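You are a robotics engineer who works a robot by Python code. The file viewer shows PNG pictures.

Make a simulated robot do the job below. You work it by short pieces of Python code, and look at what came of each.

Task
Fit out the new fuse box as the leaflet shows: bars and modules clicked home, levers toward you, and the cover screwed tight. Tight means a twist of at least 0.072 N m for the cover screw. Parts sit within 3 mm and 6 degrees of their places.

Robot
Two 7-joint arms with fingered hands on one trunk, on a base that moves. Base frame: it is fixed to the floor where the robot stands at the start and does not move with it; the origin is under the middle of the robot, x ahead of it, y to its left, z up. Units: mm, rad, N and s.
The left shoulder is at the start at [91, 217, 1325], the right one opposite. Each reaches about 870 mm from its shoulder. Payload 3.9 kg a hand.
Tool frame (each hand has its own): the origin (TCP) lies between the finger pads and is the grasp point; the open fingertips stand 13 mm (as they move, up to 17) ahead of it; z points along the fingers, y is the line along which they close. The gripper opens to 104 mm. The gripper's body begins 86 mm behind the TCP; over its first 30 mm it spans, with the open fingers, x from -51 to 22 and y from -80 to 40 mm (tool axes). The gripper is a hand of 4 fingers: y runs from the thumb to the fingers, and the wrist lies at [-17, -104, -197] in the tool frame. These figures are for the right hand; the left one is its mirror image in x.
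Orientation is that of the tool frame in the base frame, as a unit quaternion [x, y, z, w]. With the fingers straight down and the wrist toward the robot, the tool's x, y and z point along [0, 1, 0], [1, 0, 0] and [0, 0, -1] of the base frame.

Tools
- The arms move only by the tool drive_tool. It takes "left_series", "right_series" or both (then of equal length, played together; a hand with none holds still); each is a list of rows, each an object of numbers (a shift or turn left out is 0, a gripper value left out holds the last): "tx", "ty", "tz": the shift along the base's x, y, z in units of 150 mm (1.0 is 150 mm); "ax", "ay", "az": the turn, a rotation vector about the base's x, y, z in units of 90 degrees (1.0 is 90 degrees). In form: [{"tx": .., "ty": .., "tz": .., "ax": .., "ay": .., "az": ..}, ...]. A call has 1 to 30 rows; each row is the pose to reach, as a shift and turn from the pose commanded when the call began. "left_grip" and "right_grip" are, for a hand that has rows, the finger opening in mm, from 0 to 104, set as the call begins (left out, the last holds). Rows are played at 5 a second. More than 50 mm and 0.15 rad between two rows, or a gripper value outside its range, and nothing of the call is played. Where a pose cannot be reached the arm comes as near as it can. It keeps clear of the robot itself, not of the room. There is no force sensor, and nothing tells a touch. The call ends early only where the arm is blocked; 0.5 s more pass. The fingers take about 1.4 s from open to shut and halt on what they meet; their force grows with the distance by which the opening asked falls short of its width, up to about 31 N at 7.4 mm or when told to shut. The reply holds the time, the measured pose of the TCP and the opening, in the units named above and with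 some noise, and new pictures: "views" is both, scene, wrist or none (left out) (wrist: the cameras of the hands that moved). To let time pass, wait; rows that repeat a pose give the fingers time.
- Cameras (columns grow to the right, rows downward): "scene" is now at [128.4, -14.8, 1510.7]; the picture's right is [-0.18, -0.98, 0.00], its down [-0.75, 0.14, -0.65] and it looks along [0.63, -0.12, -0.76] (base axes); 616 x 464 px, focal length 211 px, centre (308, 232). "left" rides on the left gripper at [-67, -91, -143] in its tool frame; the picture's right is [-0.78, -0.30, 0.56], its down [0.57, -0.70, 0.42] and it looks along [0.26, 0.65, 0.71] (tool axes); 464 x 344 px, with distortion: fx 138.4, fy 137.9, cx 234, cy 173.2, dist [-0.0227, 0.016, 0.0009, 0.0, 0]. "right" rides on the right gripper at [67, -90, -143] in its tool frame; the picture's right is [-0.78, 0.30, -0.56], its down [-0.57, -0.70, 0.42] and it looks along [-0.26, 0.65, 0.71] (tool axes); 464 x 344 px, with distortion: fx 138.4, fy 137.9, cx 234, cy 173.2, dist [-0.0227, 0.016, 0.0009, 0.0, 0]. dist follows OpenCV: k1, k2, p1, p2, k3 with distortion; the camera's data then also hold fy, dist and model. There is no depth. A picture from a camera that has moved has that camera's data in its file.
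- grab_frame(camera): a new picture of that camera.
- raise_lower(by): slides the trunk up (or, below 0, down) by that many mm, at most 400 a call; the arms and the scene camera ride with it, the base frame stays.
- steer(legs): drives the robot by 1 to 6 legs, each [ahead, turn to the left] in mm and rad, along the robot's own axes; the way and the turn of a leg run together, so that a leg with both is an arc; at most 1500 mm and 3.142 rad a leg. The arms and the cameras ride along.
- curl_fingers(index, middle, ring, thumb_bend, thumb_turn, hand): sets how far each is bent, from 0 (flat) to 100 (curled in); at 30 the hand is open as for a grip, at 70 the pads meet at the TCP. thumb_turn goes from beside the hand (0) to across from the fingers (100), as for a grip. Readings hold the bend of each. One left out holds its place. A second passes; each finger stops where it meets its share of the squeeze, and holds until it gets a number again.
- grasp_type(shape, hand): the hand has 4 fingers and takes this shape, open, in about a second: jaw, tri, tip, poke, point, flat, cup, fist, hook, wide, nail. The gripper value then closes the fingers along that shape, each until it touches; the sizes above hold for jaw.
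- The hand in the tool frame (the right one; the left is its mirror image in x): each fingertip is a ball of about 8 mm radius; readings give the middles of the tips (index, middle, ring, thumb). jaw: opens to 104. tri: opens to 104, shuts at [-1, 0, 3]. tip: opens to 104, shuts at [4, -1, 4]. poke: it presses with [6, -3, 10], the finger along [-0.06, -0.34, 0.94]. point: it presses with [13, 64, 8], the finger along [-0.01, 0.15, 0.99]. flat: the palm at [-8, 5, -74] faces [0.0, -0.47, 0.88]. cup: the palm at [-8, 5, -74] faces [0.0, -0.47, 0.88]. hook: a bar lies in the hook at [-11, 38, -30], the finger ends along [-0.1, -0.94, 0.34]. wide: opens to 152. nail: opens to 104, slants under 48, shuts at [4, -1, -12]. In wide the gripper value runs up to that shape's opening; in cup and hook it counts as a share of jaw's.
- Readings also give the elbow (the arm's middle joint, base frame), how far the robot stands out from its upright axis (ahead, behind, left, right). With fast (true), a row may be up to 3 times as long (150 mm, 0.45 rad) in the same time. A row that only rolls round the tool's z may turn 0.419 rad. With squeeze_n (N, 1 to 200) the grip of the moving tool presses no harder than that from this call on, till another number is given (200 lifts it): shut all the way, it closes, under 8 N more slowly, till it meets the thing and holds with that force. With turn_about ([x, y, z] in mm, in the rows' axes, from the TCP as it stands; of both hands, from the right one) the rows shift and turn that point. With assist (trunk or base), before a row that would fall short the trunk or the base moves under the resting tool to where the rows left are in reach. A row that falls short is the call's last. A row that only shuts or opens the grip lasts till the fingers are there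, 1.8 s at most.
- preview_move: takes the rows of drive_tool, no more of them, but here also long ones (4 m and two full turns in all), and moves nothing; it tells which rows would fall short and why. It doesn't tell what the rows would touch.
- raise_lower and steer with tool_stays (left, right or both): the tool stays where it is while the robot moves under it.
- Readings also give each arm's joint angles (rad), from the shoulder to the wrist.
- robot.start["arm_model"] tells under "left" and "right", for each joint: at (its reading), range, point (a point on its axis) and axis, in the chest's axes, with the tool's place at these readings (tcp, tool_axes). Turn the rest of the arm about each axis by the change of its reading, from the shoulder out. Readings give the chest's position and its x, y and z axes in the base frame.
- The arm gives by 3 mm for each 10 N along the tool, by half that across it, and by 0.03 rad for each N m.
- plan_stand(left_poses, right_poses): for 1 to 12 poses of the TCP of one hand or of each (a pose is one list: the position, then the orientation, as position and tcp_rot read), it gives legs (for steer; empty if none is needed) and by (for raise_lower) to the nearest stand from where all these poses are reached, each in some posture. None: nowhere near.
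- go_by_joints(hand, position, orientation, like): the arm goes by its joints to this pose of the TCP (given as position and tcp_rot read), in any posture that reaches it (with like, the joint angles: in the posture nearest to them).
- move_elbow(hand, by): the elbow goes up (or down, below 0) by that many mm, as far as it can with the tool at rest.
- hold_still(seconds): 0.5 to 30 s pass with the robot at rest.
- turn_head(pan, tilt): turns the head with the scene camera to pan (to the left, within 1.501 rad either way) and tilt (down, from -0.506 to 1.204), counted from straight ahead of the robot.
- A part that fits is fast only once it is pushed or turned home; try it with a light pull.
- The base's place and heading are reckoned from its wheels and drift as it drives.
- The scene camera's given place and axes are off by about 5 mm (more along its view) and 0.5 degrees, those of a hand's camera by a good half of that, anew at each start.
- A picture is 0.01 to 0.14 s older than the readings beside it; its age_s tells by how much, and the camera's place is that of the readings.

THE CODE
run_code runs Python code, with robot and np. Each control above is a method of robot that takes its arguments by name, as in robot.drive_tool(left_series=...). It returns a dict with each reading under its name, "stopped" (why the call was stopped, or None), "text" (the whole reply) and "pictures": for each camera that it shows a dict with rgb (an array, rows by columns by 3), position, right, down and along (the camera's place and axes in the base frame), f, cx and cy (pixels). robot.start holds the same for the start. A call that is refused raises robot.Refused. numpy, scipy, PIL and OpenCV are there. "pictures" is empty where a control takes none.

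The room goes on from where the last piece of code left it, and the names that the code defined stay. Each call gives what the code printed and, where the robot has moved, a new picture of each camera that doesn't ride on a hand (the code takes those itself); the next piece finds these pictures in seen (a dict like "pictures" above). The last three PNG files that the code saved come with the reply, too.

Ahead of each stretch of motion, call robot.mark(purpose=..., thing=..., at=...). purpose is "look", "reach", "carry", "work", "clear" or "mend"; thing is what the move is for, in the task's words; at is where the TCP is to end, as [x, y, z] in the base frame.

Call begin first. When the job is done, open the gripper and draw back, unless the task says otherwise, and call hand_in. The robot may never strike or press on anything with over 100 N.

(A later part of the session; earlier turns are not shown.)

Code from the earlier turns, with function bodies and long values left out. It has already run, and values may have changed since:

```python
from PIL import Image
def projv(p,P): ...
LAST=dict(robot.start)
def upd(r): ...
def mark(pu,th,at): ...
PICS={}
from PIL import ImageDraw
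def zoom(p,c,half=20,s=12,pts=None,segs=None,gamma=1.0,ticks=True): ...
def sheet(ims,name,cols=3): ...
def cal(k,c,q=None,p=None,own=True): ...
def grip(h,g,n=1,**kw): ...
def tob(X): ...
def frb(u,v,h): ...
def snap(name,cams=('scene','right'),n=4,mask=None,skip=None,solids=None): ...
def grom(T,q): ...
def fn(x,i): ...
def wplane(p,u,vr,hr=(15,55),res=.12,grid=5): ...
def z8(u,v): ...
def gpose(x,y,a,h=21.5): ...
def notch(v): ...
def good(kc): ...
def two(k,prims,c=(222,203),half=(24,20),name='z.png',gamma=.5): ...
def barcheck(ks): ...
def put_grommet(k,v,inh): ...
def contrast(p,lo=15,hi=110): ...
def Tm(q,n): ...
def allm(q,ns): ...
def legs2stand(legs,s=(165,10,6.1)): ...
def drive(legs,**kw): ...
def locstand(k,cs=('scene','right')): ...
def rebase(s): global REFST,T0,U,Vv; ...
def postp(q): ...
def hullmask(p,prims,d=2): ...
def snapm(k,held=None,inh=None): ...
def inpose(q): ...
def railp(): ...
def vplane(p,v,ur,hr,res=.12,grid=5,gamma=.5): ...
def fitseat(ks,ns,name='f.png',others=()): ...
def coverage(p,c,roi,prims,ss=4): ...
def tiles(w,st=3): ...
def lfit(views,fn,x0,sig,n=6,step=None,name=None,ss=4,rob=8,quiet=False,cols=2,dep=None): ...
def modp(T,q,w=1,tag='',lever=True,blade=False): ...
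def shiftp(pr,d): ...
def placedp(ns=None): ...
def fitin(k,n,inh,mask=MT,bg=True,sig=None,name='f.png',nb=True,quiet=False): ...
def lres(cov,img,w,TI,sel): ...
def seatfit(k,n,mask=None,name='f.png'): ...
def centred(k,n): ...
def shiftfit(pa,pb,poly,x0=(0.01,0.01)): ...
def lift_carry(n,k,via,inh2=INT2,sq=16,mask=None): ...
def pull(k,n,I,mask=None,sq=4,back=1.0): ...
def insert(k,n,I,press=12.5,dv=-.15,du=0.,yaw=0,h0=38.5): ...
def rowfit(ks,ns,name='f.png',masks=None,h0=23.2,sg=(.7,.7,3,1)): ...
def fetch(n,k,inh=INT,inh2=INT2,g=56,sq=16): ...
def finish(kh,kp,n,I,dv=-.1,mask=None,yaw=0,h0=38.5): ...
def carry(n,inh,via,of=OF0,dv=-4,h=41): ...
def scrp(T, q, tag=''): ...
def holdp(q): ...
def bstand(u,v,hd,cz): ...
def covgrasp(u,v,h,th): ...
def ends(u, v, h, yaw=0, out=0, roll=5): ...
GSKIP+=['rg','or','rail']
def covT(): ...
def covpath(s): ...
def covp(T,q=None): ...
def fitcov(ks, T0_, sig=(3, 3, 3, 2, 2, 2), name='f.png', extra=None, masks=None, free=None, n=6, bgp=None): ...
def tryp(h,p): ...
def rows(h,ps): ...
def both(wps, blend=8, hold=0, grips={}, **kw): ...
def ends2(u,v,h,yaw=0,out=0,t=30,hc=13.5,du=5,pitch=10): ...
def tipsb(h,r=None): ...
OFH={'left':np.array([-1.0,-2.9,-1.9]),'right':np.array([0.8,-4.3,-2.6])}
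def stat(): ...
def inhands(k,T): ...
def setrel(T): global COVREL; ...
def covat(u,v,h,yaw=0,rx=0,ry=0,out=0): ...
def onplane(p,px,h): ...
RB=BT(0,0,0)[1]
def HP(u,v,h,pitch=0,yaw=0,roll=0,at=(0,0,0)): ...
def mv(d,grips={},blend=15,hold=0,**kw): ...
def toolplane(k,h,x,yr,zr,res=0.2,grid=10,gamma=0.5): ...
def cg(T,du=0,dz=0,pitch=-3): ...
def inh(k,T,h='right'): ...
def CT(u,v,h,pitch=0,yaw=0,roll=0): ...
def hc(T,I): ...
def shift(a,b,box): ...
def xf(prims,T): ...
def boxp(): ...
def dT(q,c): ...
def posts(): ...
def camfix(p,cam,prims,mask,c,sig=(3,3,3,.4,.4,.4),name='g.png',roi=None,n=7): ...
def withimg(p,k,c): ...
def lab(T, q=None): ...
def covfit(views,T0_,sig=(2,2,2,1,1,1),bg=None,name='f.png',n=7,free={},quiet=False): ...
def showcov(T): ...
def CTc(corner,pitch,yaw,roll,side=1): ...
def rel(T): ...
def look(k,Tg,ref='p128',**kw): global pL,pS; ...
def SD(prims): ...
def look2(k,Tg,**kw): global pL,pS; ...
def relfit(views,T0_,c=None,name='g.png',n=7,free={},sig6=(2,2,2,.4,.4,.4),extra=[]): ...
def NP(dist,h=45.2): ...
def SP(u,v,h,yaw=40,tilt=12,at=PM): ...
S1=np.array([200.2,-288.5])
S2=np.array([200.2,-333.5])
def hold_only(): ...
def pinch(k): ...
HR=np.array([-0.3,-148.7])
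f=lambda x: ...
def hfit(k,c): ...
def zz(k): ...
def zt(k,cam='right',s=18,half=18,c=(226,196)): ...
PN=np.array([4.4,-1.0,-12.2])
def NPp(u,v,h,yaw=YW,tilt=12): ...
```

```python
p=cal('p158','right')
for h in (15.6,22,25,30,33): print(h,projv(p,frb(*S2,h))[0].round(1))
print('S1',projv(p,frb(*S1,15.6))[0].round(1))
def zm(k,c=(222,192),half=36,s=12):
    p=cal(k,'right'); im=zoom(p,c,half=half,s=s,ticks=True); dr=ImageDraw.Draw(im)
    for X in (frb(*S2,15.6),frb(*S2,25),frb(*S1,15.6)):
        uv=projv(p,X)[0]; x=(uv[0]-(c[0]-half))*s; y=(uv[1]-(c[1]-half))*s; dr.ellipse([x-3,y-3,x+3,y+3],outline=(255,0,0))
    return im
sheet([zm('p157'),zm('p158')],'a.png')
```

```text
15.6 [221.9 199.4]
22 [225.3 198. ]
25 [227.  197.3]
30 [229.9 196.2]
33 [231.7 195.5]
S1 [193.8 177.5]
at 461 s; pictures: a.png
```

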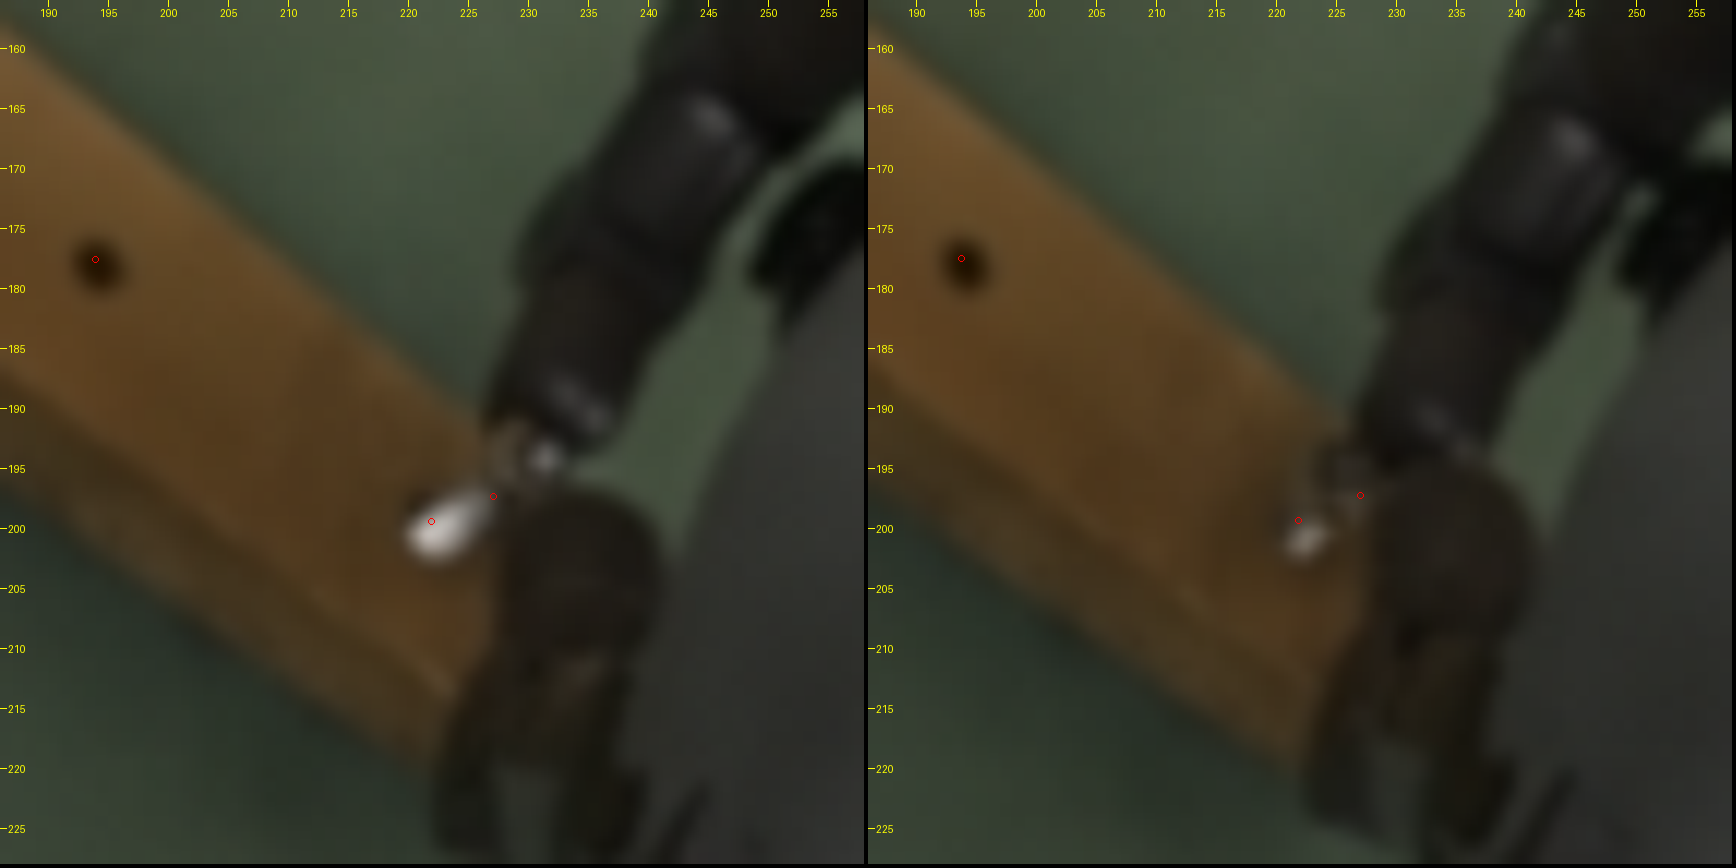

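```python
mark('mend','second cover screw',NPp(S2[0]+1.6,S2[1]+1.0,23.4)[0])
grip('right',17.5,2)
mv({'right':[(NPp(S2[0]+1.6,S2[1]+1.0,23.6),4)]})
p,X=pinch('p159')
def Jimg(p,X0): 
    a=projv(p,X0)[0]; return np.array([projv(p,X0+RB[:,i])[0]-a for i in range(3)])
print(Jimg(p,frb(*S2,24)).round(2), projv(p,frb(*S2,23.5))[0].round(1), projv(p,frb(*S2,15.6))[0].round(1),projv(p,frb(*S1,15.6))[0].round(1))
sheet([zt('p159',c=(234,194),s=24,half=18),zm('p159',c=(220,186),half=36,s=12)],'a.png')
```

```text
right t 462.5 pos [ 787.2 -424.3  864.6] err [-1.7  -4.94 -1.98] roterr [ 0.01 -0.08  0.52] grip 15.9 q [0.291, 1.073, -1.012, 1.381, -0.028, -0.489, 1.346] elb [387.6, -514.4, 1239.8]
right t 463.7 pos [ 786.3 -422.5  853.7] err [-2.45 -4.43 -0.98] roterr [ 0.01 -0.08  0.52] grip 16.2 q [0.286, 1.037, -1.005, 1.333, -0.054, -0.471, 1.349] elb [388.0, -508.6, 1229.4]
right dev [-1.9 -0.   1.4] tips [[216.1, -328.3, 25.1], [194.5, -341.8, 60.3], [188.1, -358.4, 71.7], [183.6, -336.2, 24.3]]
16.2 [[9.3, 15.0, -11.5], [0.2, -17.1, -12.3]] tips [[216.2, -328.7, 25.0], [183.7, -336.5, 24.2]] mid [ 199.9 -332.6   24.6]
[[ 0.18 -0.67]
 [-0.56 -0.47]
 [ 0.61 -0.24]] [233.3 195.4] [228.6 197.3] [200.4 174.4]
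at 464 s; pictures: scene, a.png
```

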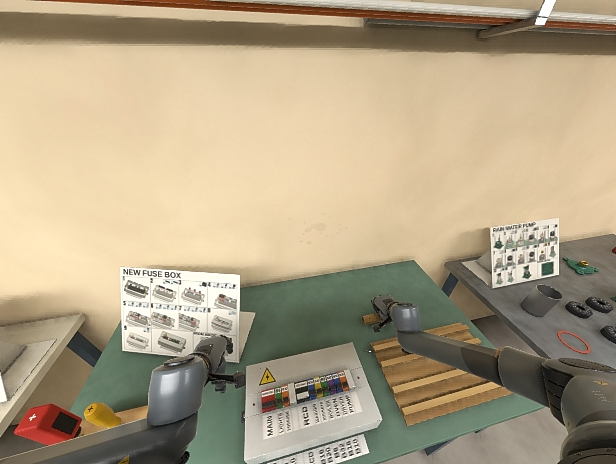

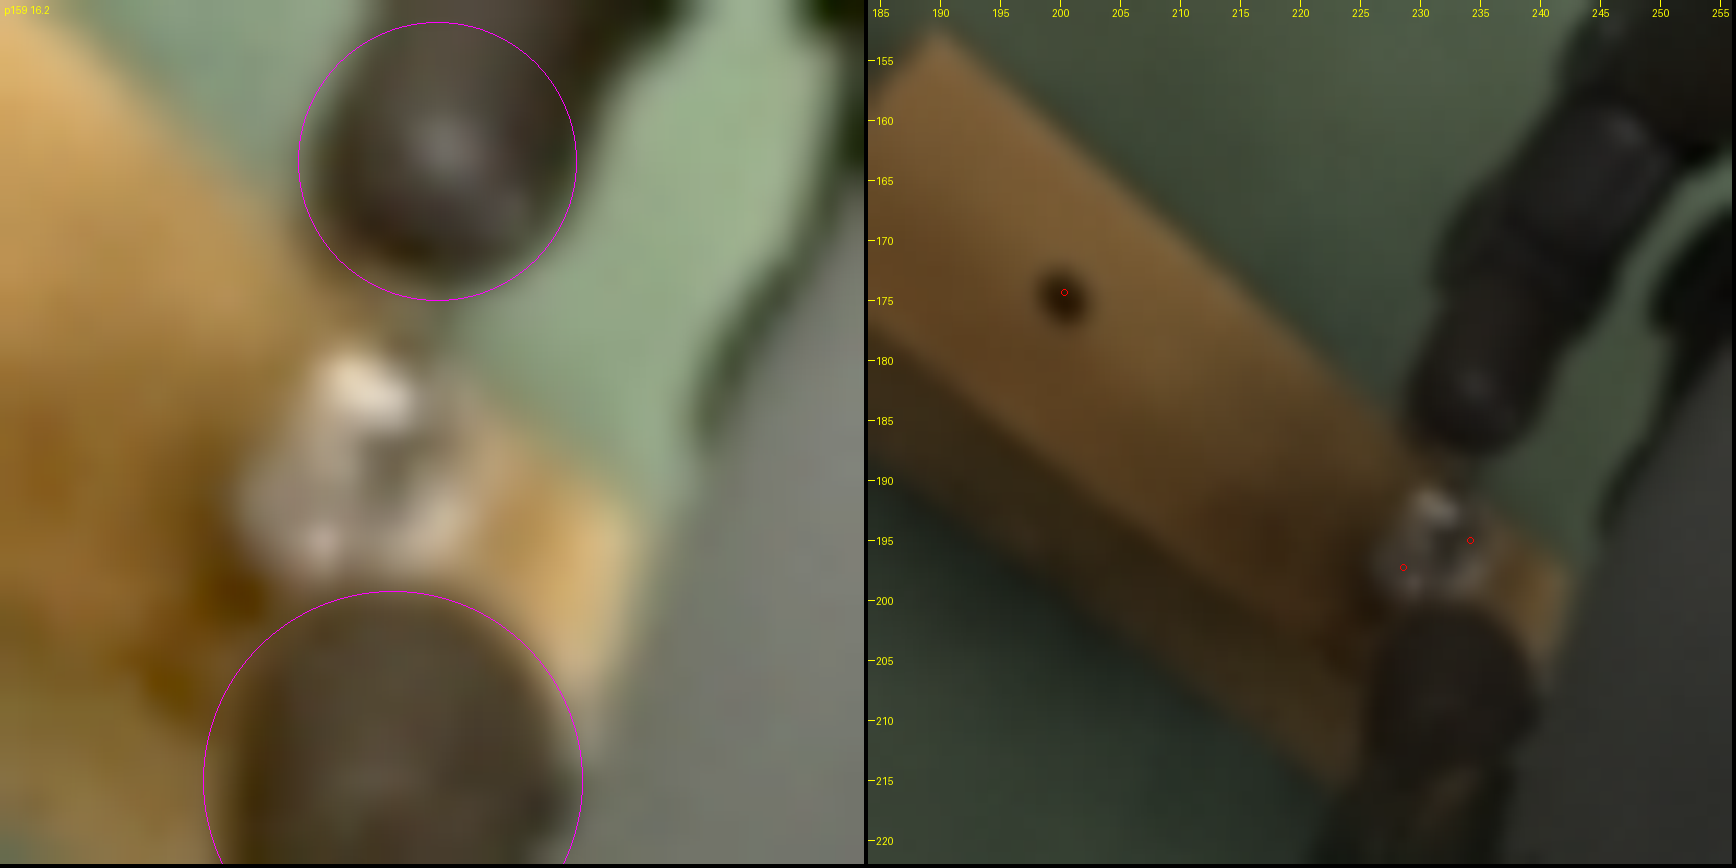

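```python
mv({'right':[(NPp(S2[0]+1.4,S2[1]+1.3,21.8),2)]})
p,X=pinch('p160')
print(LAST['right_bend'], projv(p,frb(*S1,15.6))[0].round(1))
sheet([zt('p159',c=(234,194),s=24,half=18),zt('p160',c=(234,194),s=24,half=18)],'a.png')
```

```text
right t 464.2 pos [ 786.3 -422.4  853.3] err [-2.22 -4.61  0.42] roterr [ 0.01 -0.08  0.52] grip 16.9 q [0.286, 1.035, -1.005, 1.332, -0.054, -0.469, 1.349] elb [391.0, -510.9, 1229.5]
right dev [-1.7 -0.2  2.8] tips [[216.1, -328.2, 24.7], [194.5, -341.7, 59.9], [188.1, -358.3, 71.3], [183.8, -335.9, 25.9]]
16.9 [[9.3, 15.0, -11.5], [0.0, -16.7, -14.3]] tips [[216.1, -328.6, 24.6], [183.9, -336.2, 25.9]] mid [ 200.  -332.4   25.2]
[73.0, 93.0, 95.0, 50.0, 100.0] [200.7 174.3]
at 464 s; pictures: scene, a.png
```

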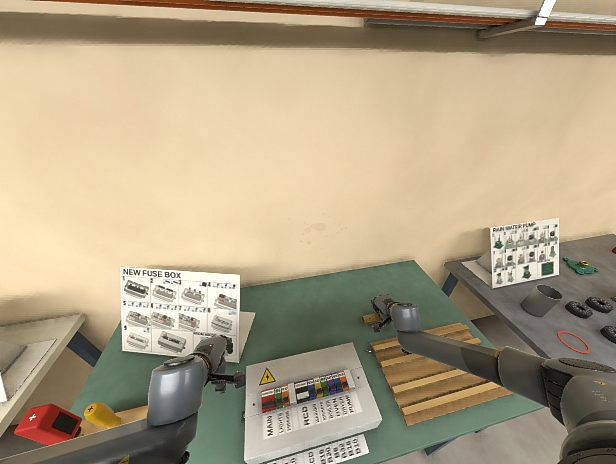

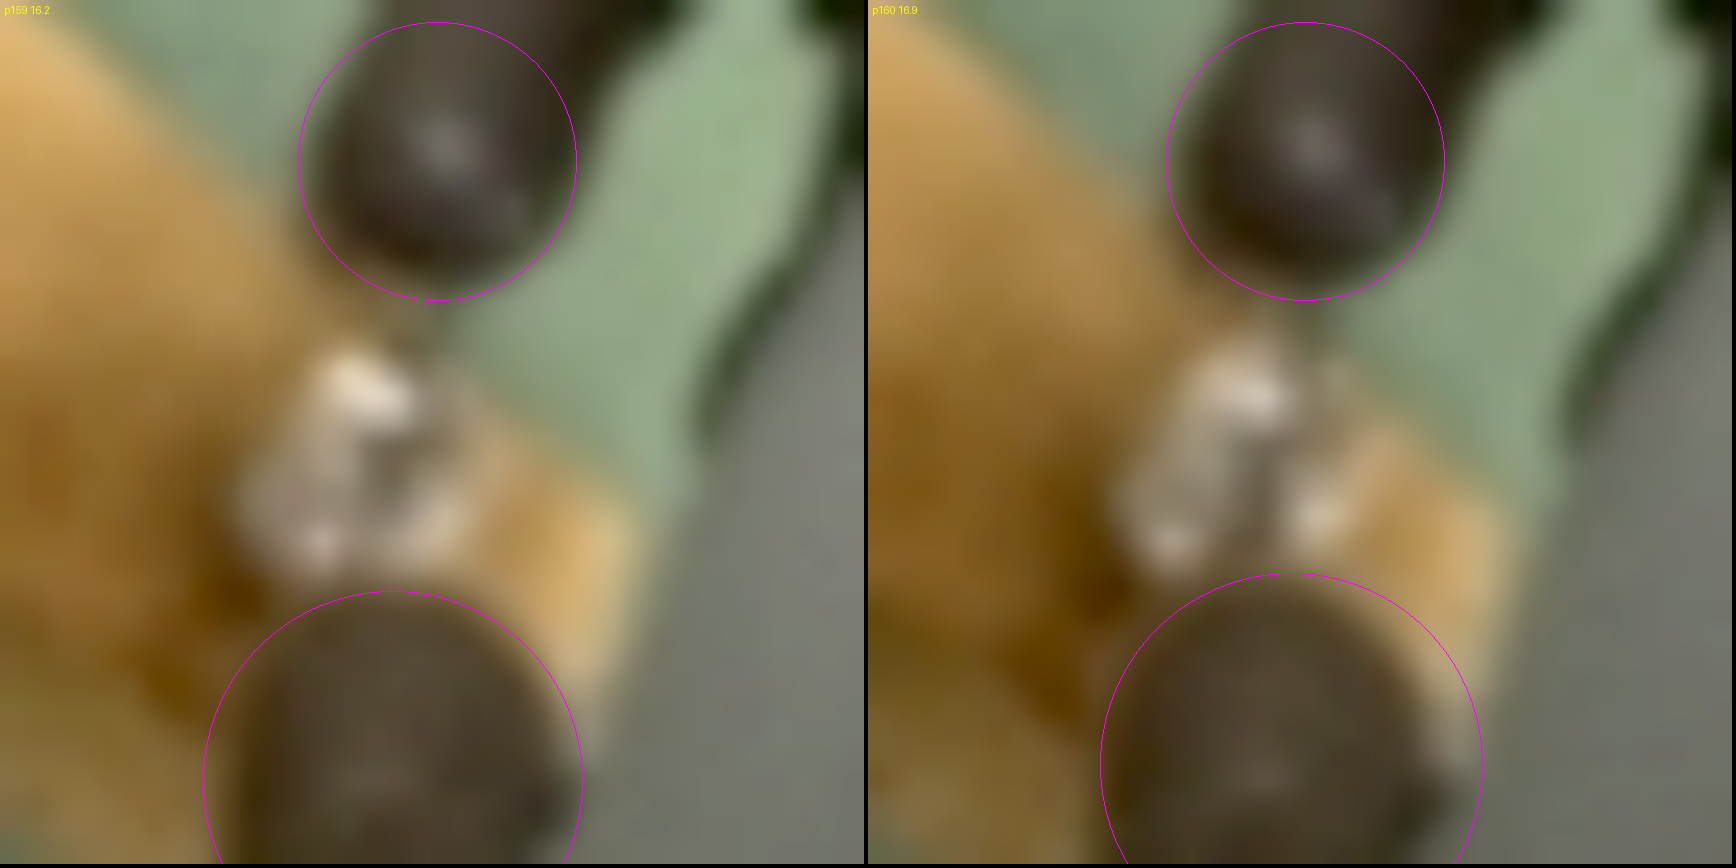

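```python
mv({'right':[(NPp(S2[0]+0.6,S2[1]+1.6,25.0),3.5),(NPp(S2[0]+0.2,S2[1]+3.2,25.0),2),(NPp(S2[0]+0.2,S2[1]+3.2,23.0),2)]},blend=0)
p,X=pinch('p161')
print(LAST['right_bend'], projv(p,frb(*S1,15.6))[0].round(1))
sheet([zt('p161',c=(234,194),s=24,half=18),zm('p161',c=(220,186),half=36,s=12)],'a.png')
```

```text
right t 465.1 pos [ 787.2 -420.4  853.4] err [ 0.09 -4.36 -0.68] roterr [ 0.02 -0.07  0.6 ] grip 17.3 q [0.283, 1.037, -1.004, 1.342, -0.058, -0.478, 1.349] elb [388.6, -507.9, 1228.7]
right dev [ 0.7 -0.2  1.7] tips [[217.2, -326.3, 24.8], [195.6, -339.9, 60.0], [189.2, -356.4, 71.4], [183.9, -334.7, 24.5]]
17.3 [[9.3, 15.0, -11.5], [-0.4, -17.9, -12.8]] tips [[216.6, -326.5, 24.3], [183.3, -334.8, 24.1]] mid [ 199.9 -330.7   24.2]
[73.0, 93.0, 95.0, 50.0, 100.0] [202.1 175.6]
at 465 s; pictures: scene, a.png
```

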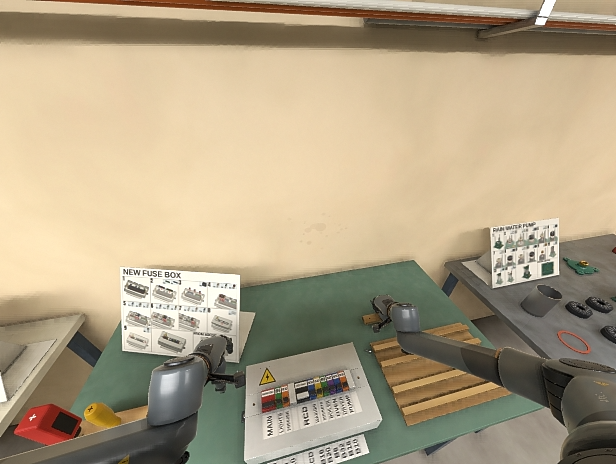

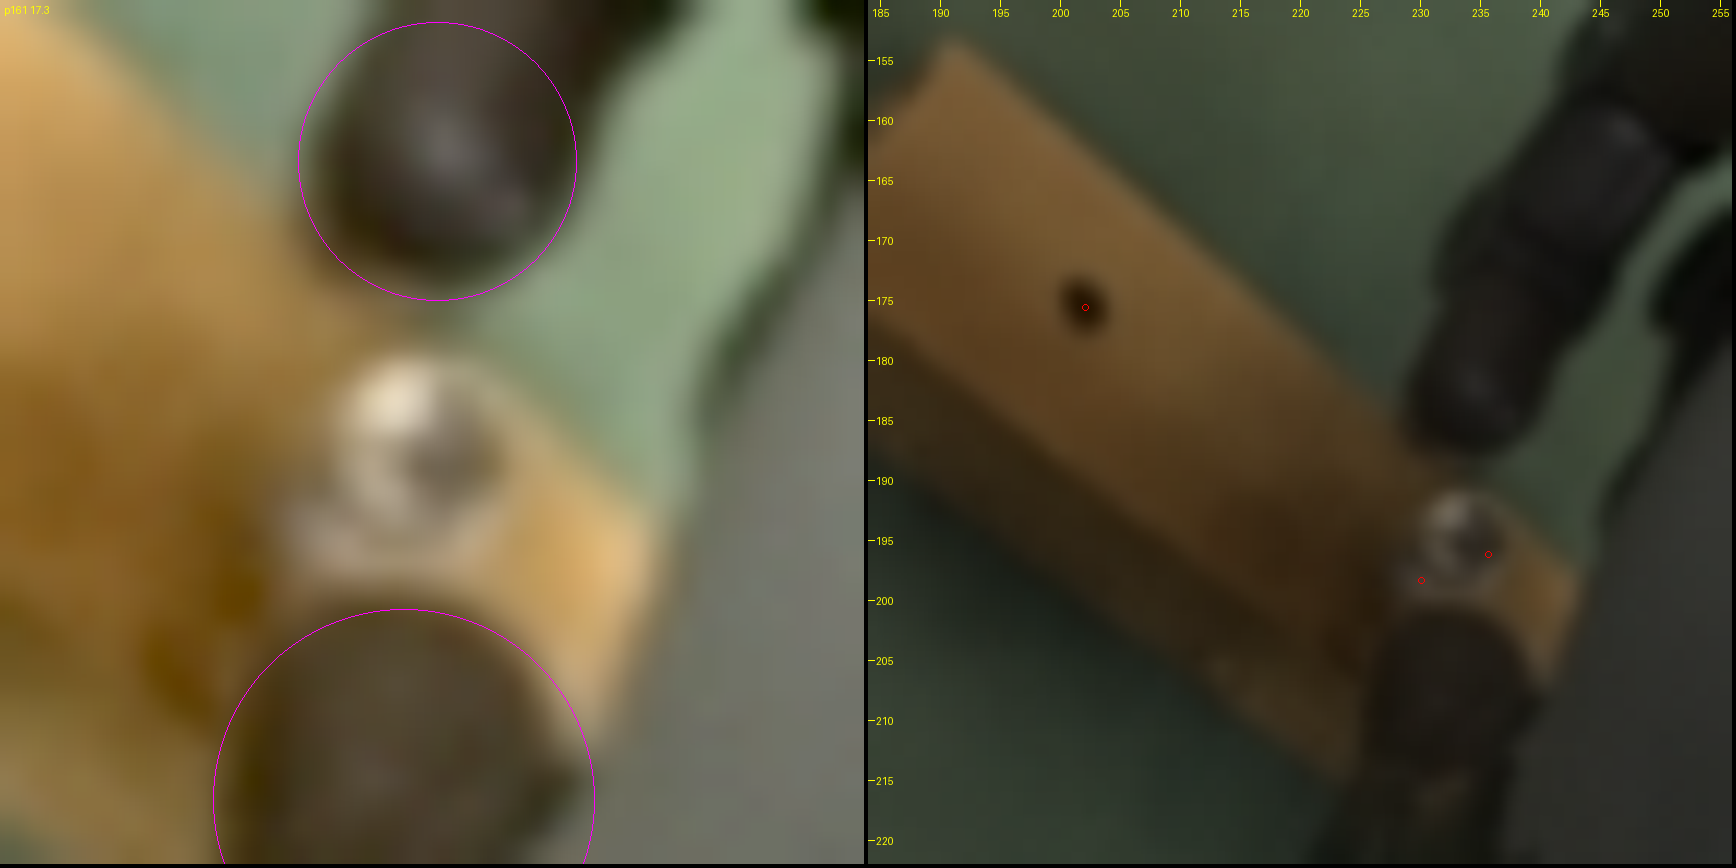

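```python
mv({'right':[(NPp(S2[0]+0.3,S2[1]+2.5,23.2),2)]},grips={'right':0},hold=7,squeeze_n=3)
p,X=pinch('p162')
print(LAST['right_bend'], projv(p,frb(*S1,15.6))[0].round(1))
sheet([zt('p161',c=(234,194),s=24,half=18),zt('p162',c=(234,194),s=24,half=18)],'a.png')
```

```text
right t 467.4 pos [ 786.  -420.4  853.8] err [-1.29 -3.68 -0.48] roterr [0.01 0.08 0.51] grip 4.7 q [0.283, 1.035, -1.004, 1.339, -0.058, -0.476, 1.349] elb [387.0, -507.7, 1227.0]
right dev [-0.6  0.6  1.9] tips [[207.8, -326.7, 25.2], [193.4, -338.8, 65.3], [188.8, -355.1, 76.7], [188.2, -333.4, 26.0]]
4.7 [[8.4, 6.8, -12.2], [0.8, -12.4, -13.6]] tips [[206.6, -326.7, 25.1], [187.0, -333.3, 26.0]] mid [ 196.8 -330.    25.6]
[75.0, 97.0, 98.0, 50.0, 100.0] [202.5 175. ]
at 467 s; pictures: scene, a.png
```

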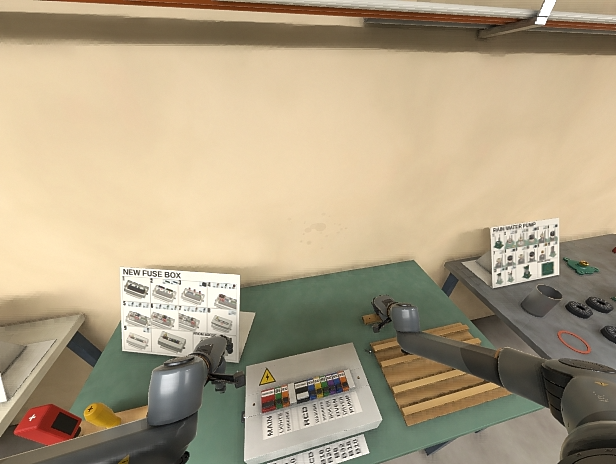

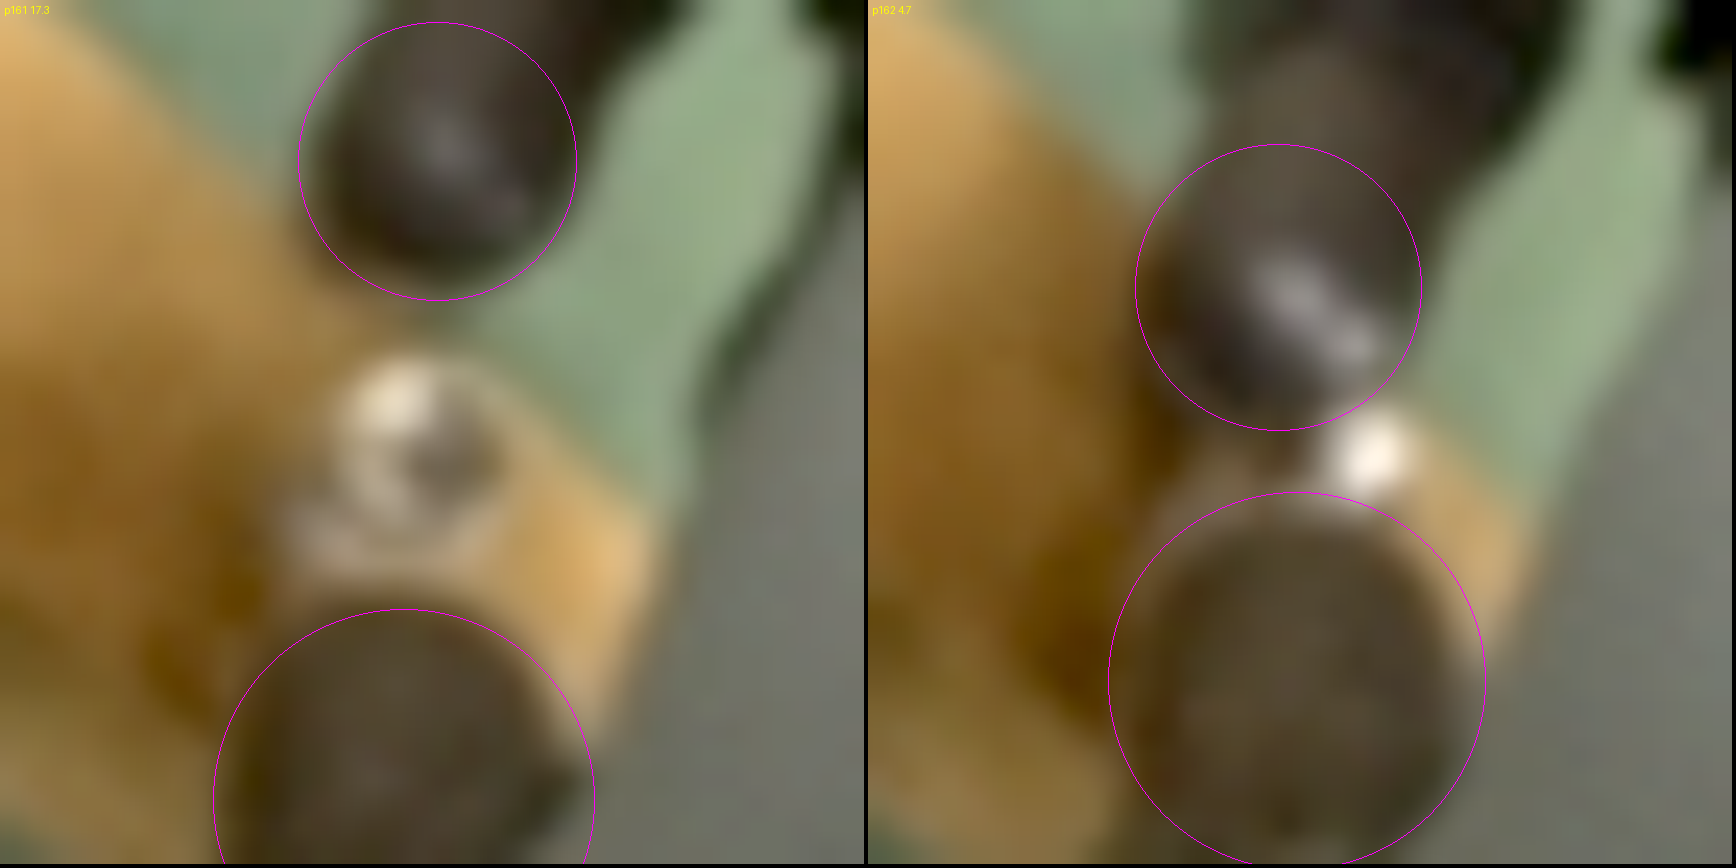

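```python
mark('carry','second cover screw',NPp(HR[0],HR[1],100)[0])
mv({'right':[(NPp(S2[0]+0.8,S2[1]+1.8,35.0),4)]},squeeze_n=2)
p,X=pinch('p163')
print(LAST['right_bend'], projv(p,frb(*S1,15.6))[0].round(1))
sheet([zt('p163',c=(231,195),s=24,half=18),zm('p163',c=(220,186),half=36,s=12)],'a.png')
```

```text
right t 468.5 pos [ 786.9 -421.4  863.7] err [-0.97 -4.04 -2.38] roterr [0.01 0.08 0.51] grip 3.9 q [0.284, 1.068, -1.004, 1.382, -0.03, -0.492, 1.337] elb [388.0, -517.4, 1237.9]
right dev [-0.3  0.2  0. ] tips [[208.6, -327.8, 35.1], [194.3, -339.2, 74.9], [190.1, -356.5, 86.4], [188.3, -335.3, 36.3]]
3.9 [[8.4, 6.8, -12.2], [-0.1, -13.0, -13.9]] tips [[208.0, -328.4, 35.1], [187.8, -335.8, 36.3]] mid [ 197.9 -332.1   35.7]
[75.0, 96.0, 98.0, 50.0, 100.0] [195.7 178.2]
at 469 s; pictures: scene, a.png
```

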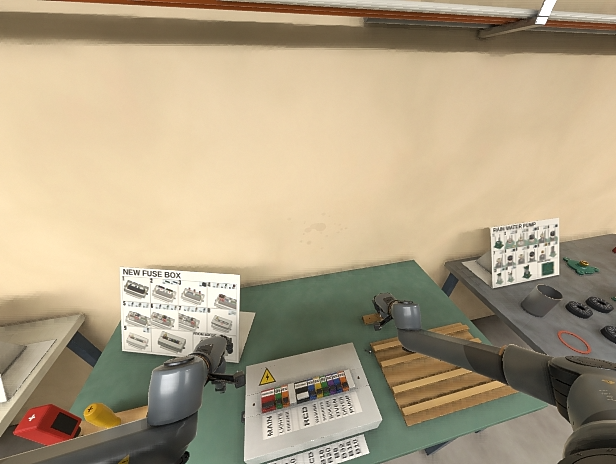

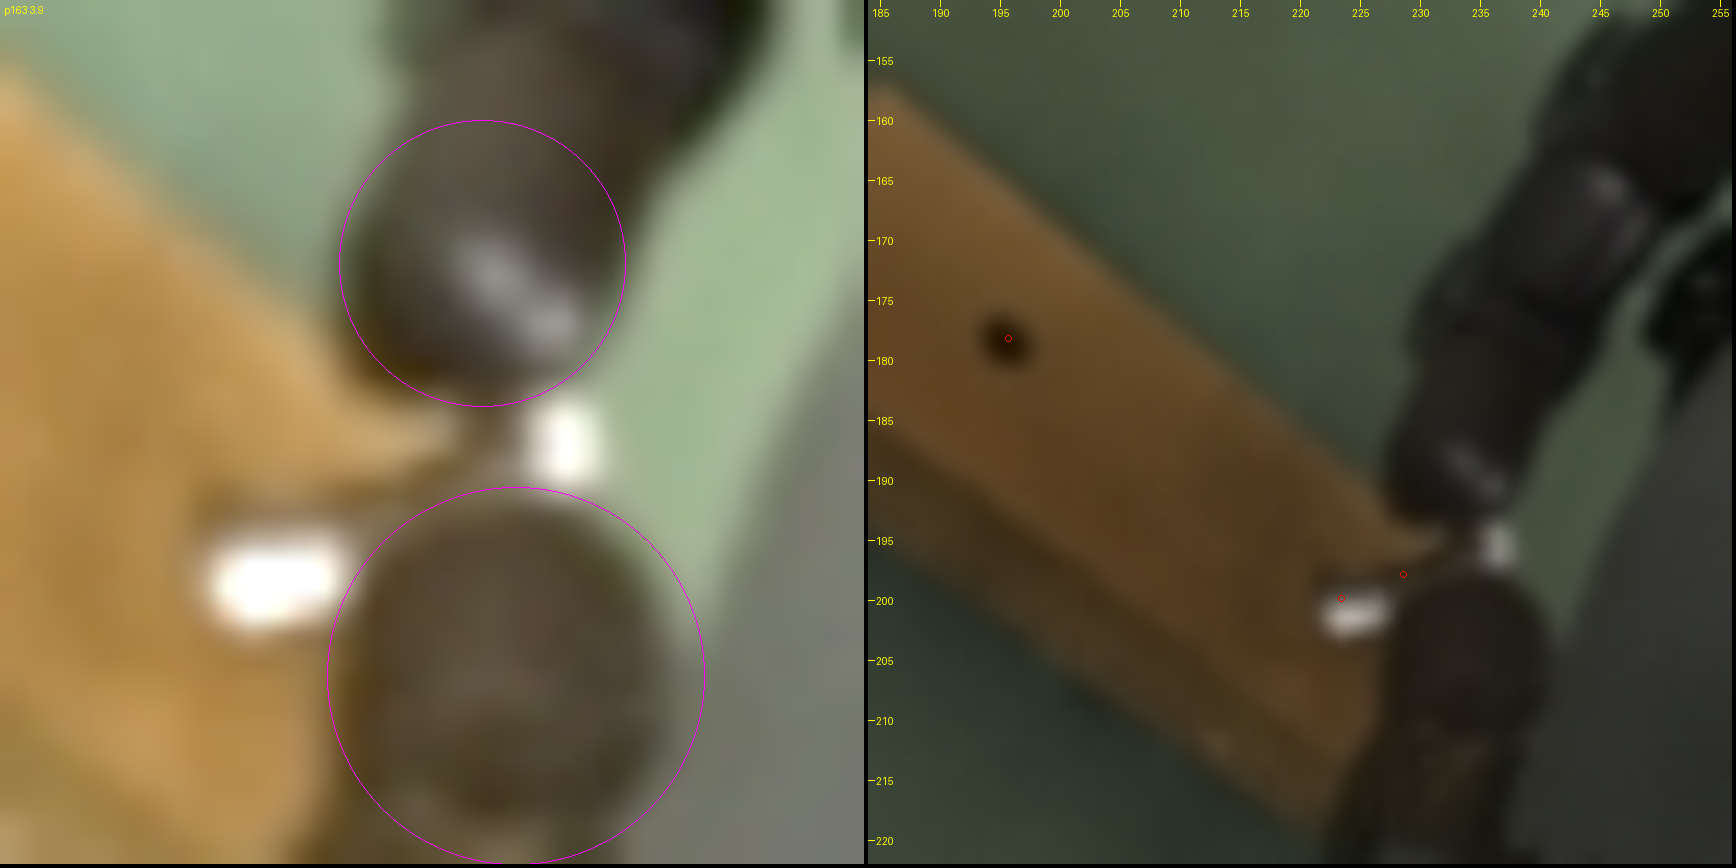

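```python
upd(robot.hold_still(seconds=4))
p,X=pinch('p164')
def blob(k,box,cam='right',thr=0.5):
    g=PICS[k][cam]['rgb'].astype(float)[box[1]:box[3],box[0]:box[2],2]
    w=np.clip(g-(g.min()+thr*(g.max()-g.min())),0,None); yy,xx=np.mgrid[box[1]:box[3],box[0]:box[2]]
    return np.array([(w*xx).sum()/w.sum(),(w*yy).sum()/w.sum(),g.max()]).round(2)
for k in ('p162','p163','p164'): print(k,blob(k,(232,191,241,200)),blob(k,(218,196,229,206)))
sheet([zt('p163',c=(231,195),s=24,half=18),zt('p164',c=(231,195),s=24,half=18)],'a.png')
```

```text
3.9 [[8.4, 6.8, -12.2], [-0.1, -13.0, -13.9]] tips [[207.9, -328.2, 34.9], [187.6, -335.6, 36.2]] mid [ 197.8 -331.9   35.6]
p162 [236.55 194.48 103.  ] [222.54 201.34  25.  ]
p163 [236.19 195.03 121.  ] [224.  200.8 164. ]
p164 [236.12 195.16 137.  ] [224.25 200.6  150.  ]
at 473 s; pictures: scene, a.png
```

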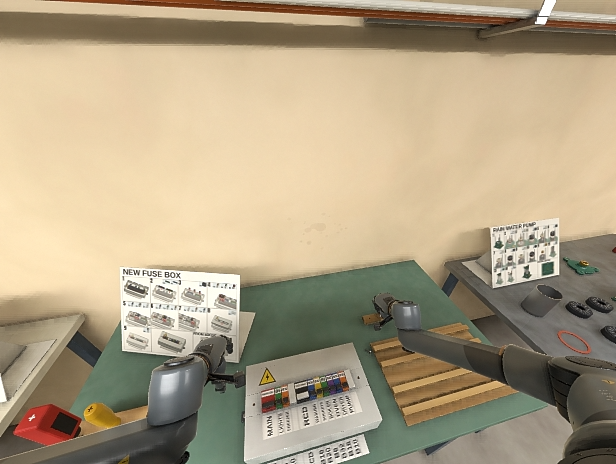

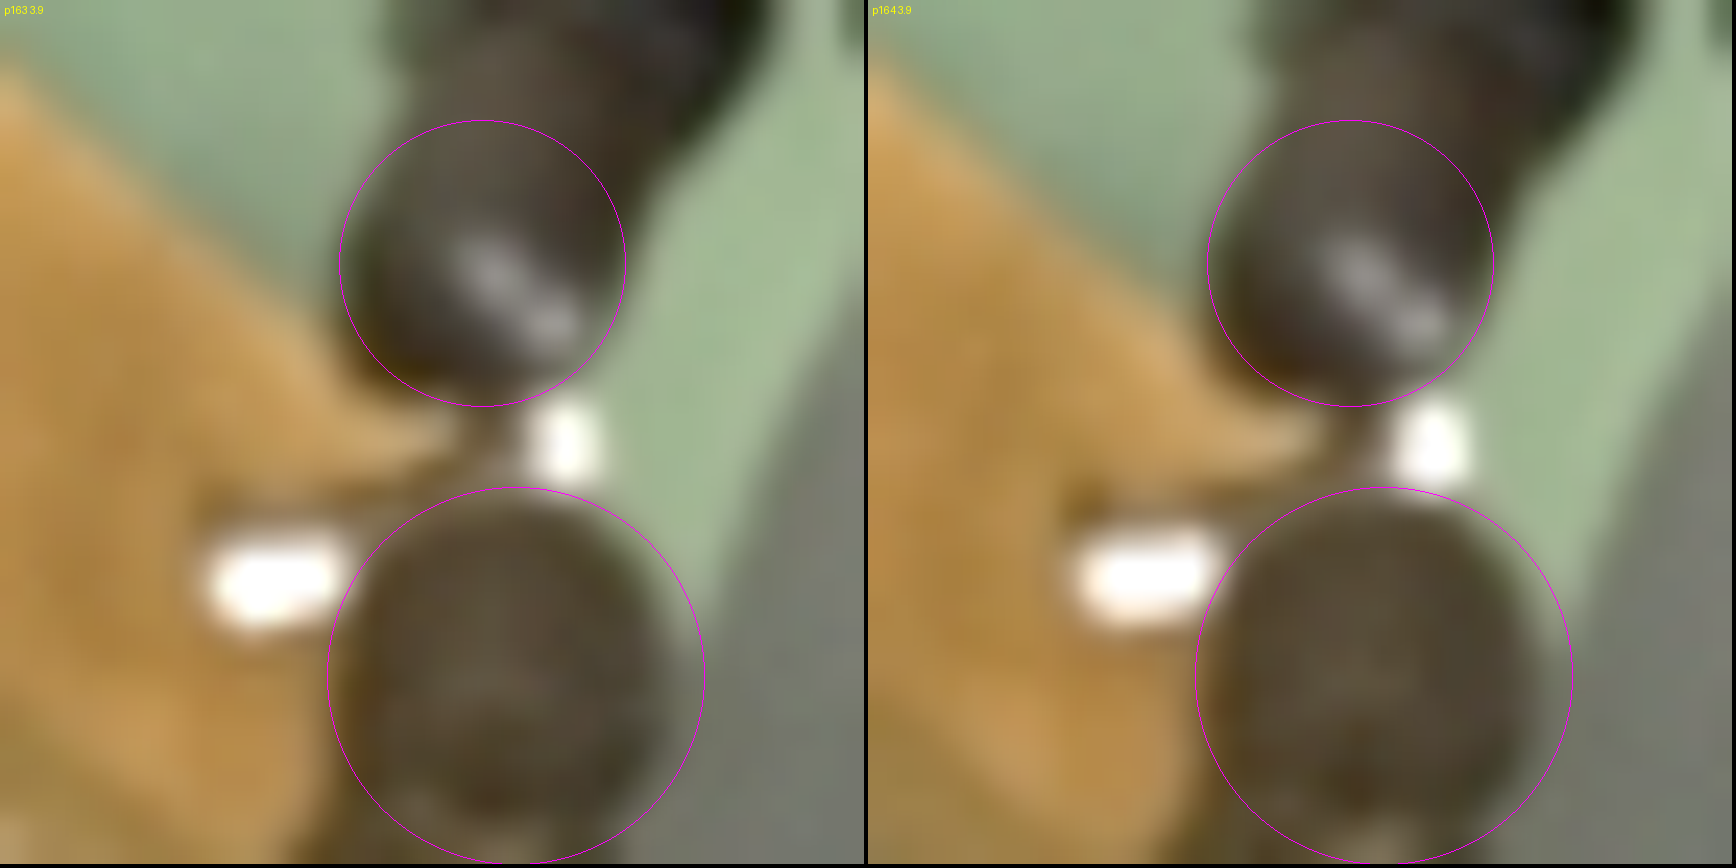

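```python
tgt=(HR[0]+0.5,HR[1]+2.0)
W_=[(NPp(S2[0]+0.8,S2[1]+1.8,47),6),(NPp(190,-310,85),16),(NPp(150,-245,112),24),(NPp(30,-165,116),24),(NPp(tgt[0],tgt[1],110),12),(NPp(tgt[0],tgt[1],99.5),6)]
ps=mv({'right':W_},blend=20,dry=True); print(len(ps['right']))
```

```text
21 every row is in reach
21
at 473 s; pictures: scene
```

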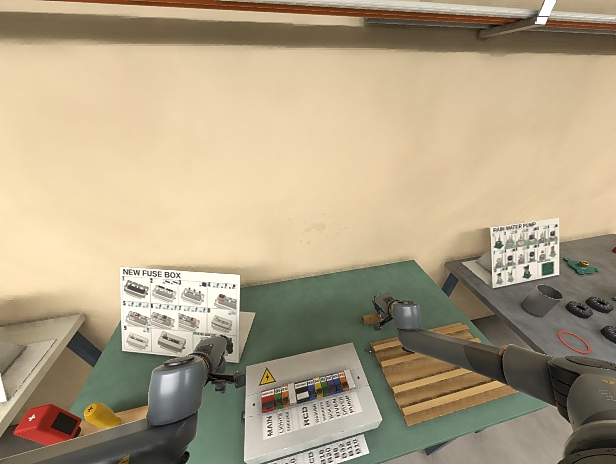

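```python
for P,A in ps['right']: print(tob(P+OFH['right']+A@PN).round(1))
```

```text
[ 201.  -331.7   37.7]
[ 201.  -331.7   43.4]
[ 199.6 -328.9   51.8]
[ 196.  -321.8   64.3]
[ 192.3 -314.6   77. ]
[ 185.2 -302.3   88.1]
[ 174.1 -284.2   95.7]
[ 162.9 -266.   103.3]
[ 151.2 -248.3  110.3]
[ 134.1 -234.4  112.5]
[ 115.3 -221.9  113.2]
[  96.4 -209.3  113.8]
[  77.6 -196.7  114.4]
[  58.8 -184.2  115. ]
[  39.9 -171.6  115.7]
[  25.  -161.9  115. ]
[  15.6 -156.2  113.1]
[   6.2 -150.4  111.2]
[   0.3 -146.8  107.8]
[   0.2 -146.7  102.2]
[   0.2 -146.7   99.5]
at 473 s; pictures: none, as the robot has not moved
```

```python
mv({'right':W_},blend=20)
p,X=pinch('p165')
def zh(k,H=HR,c=(226,198),half=24,s=18,p=None):
    p=p or cal(k,'right'); im=zoom(p,c,half=half,s=s,ticks=True); dr=ImageDraw.Draw(im)
    for X in (frb(*H,71.5),frb(*H,67.7),frb(*H,77),frb(*H,90)):
        uv=projv(p,X)[0]; x=(uv[0]-(c[0]-half))*s; y=(uv[1]-(c[1]-half))*s; dr.ellipse([x-3,y-3,x+3,y+3],outline=(255,0,0))
    return im
b=Image.fromarray(PICS['p165']['right']['rgb'].astype(np.uint8)).resize((928,688))
sheet([zh('p165'),b],'a.png')
```

```text
right t 477.1 pos [ 567.  -260.4  928.3] err [-0.63 -4.42 -2.28] roterr [0.01 0.08 0.51] grip 0.0 q [-0.023, 1.169, -1.126, 2.21, -0.41, -1.176, 1.559] elb [313.2, -542.1, 1243.9]
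right dev [-0.1 -0.2  0.1] tips [[3.9, -144.6, 99.6], [-6.3, -154.9, 138.8], [-11.8, -172.1, 148.7], [-8.5, -150.8, 100.5]]
0.0 [[6.9, 2.7, -12.3], [0.0, -9.3, -13.1]] tips [[3.7, -144.5, 100.0], [-8.7, -150.7, 100.8]] mid [  -2.5 -147.6  100.4]
at 477 s; pictures: scene, a.png
```

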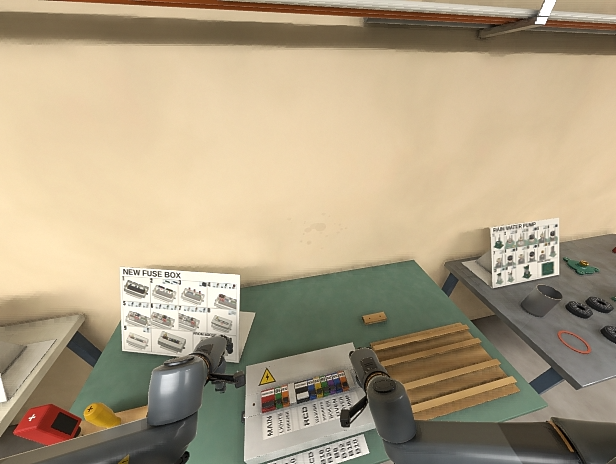

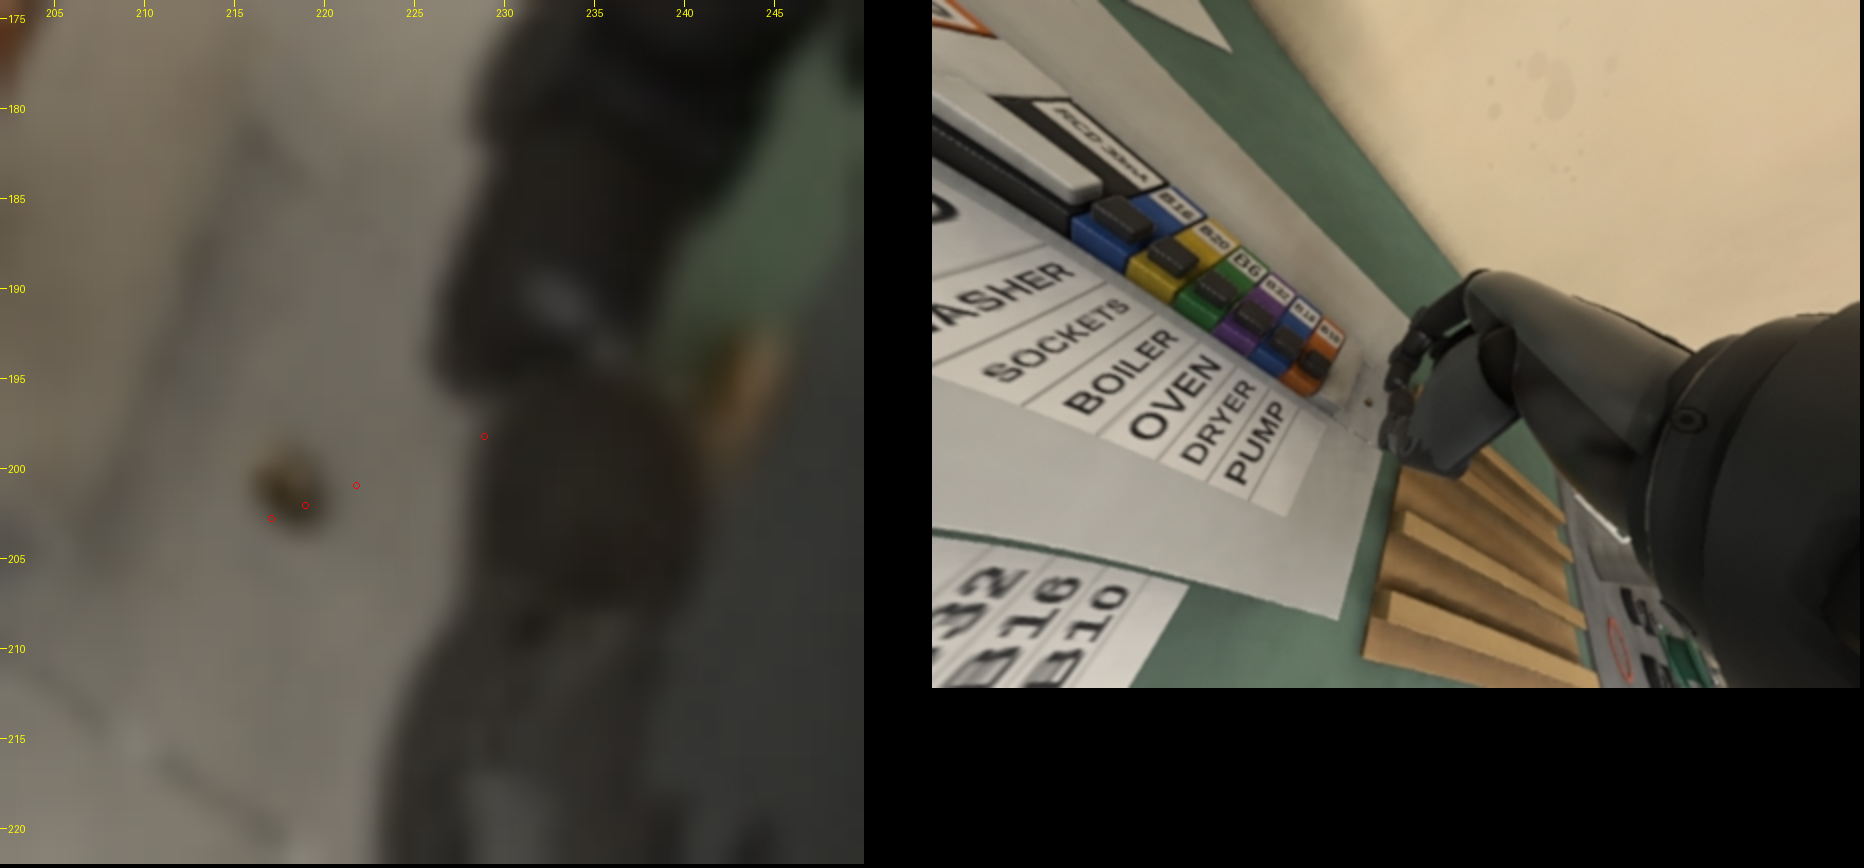

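```python
snap('p166',cams=('scene','left'),n=8,skip=GSKIP+['cov','win'])
s=cal('p166','scene')
a=zoom(s,(400,345),half=75,s=6,ticks=True)
b=zoom(cal('p164','scene'),(400,345),half=75,s=6,ticks=True)
sheet([a,b],'a.png')
l=Image.fromarray(PICS['p166']['left']['rgb'].astype(np.uint8)).resize((1392,1032),Image.BICUBIC); l.save('b.png')
```

```text
at 477 s; pictures: a.png, b.png
```

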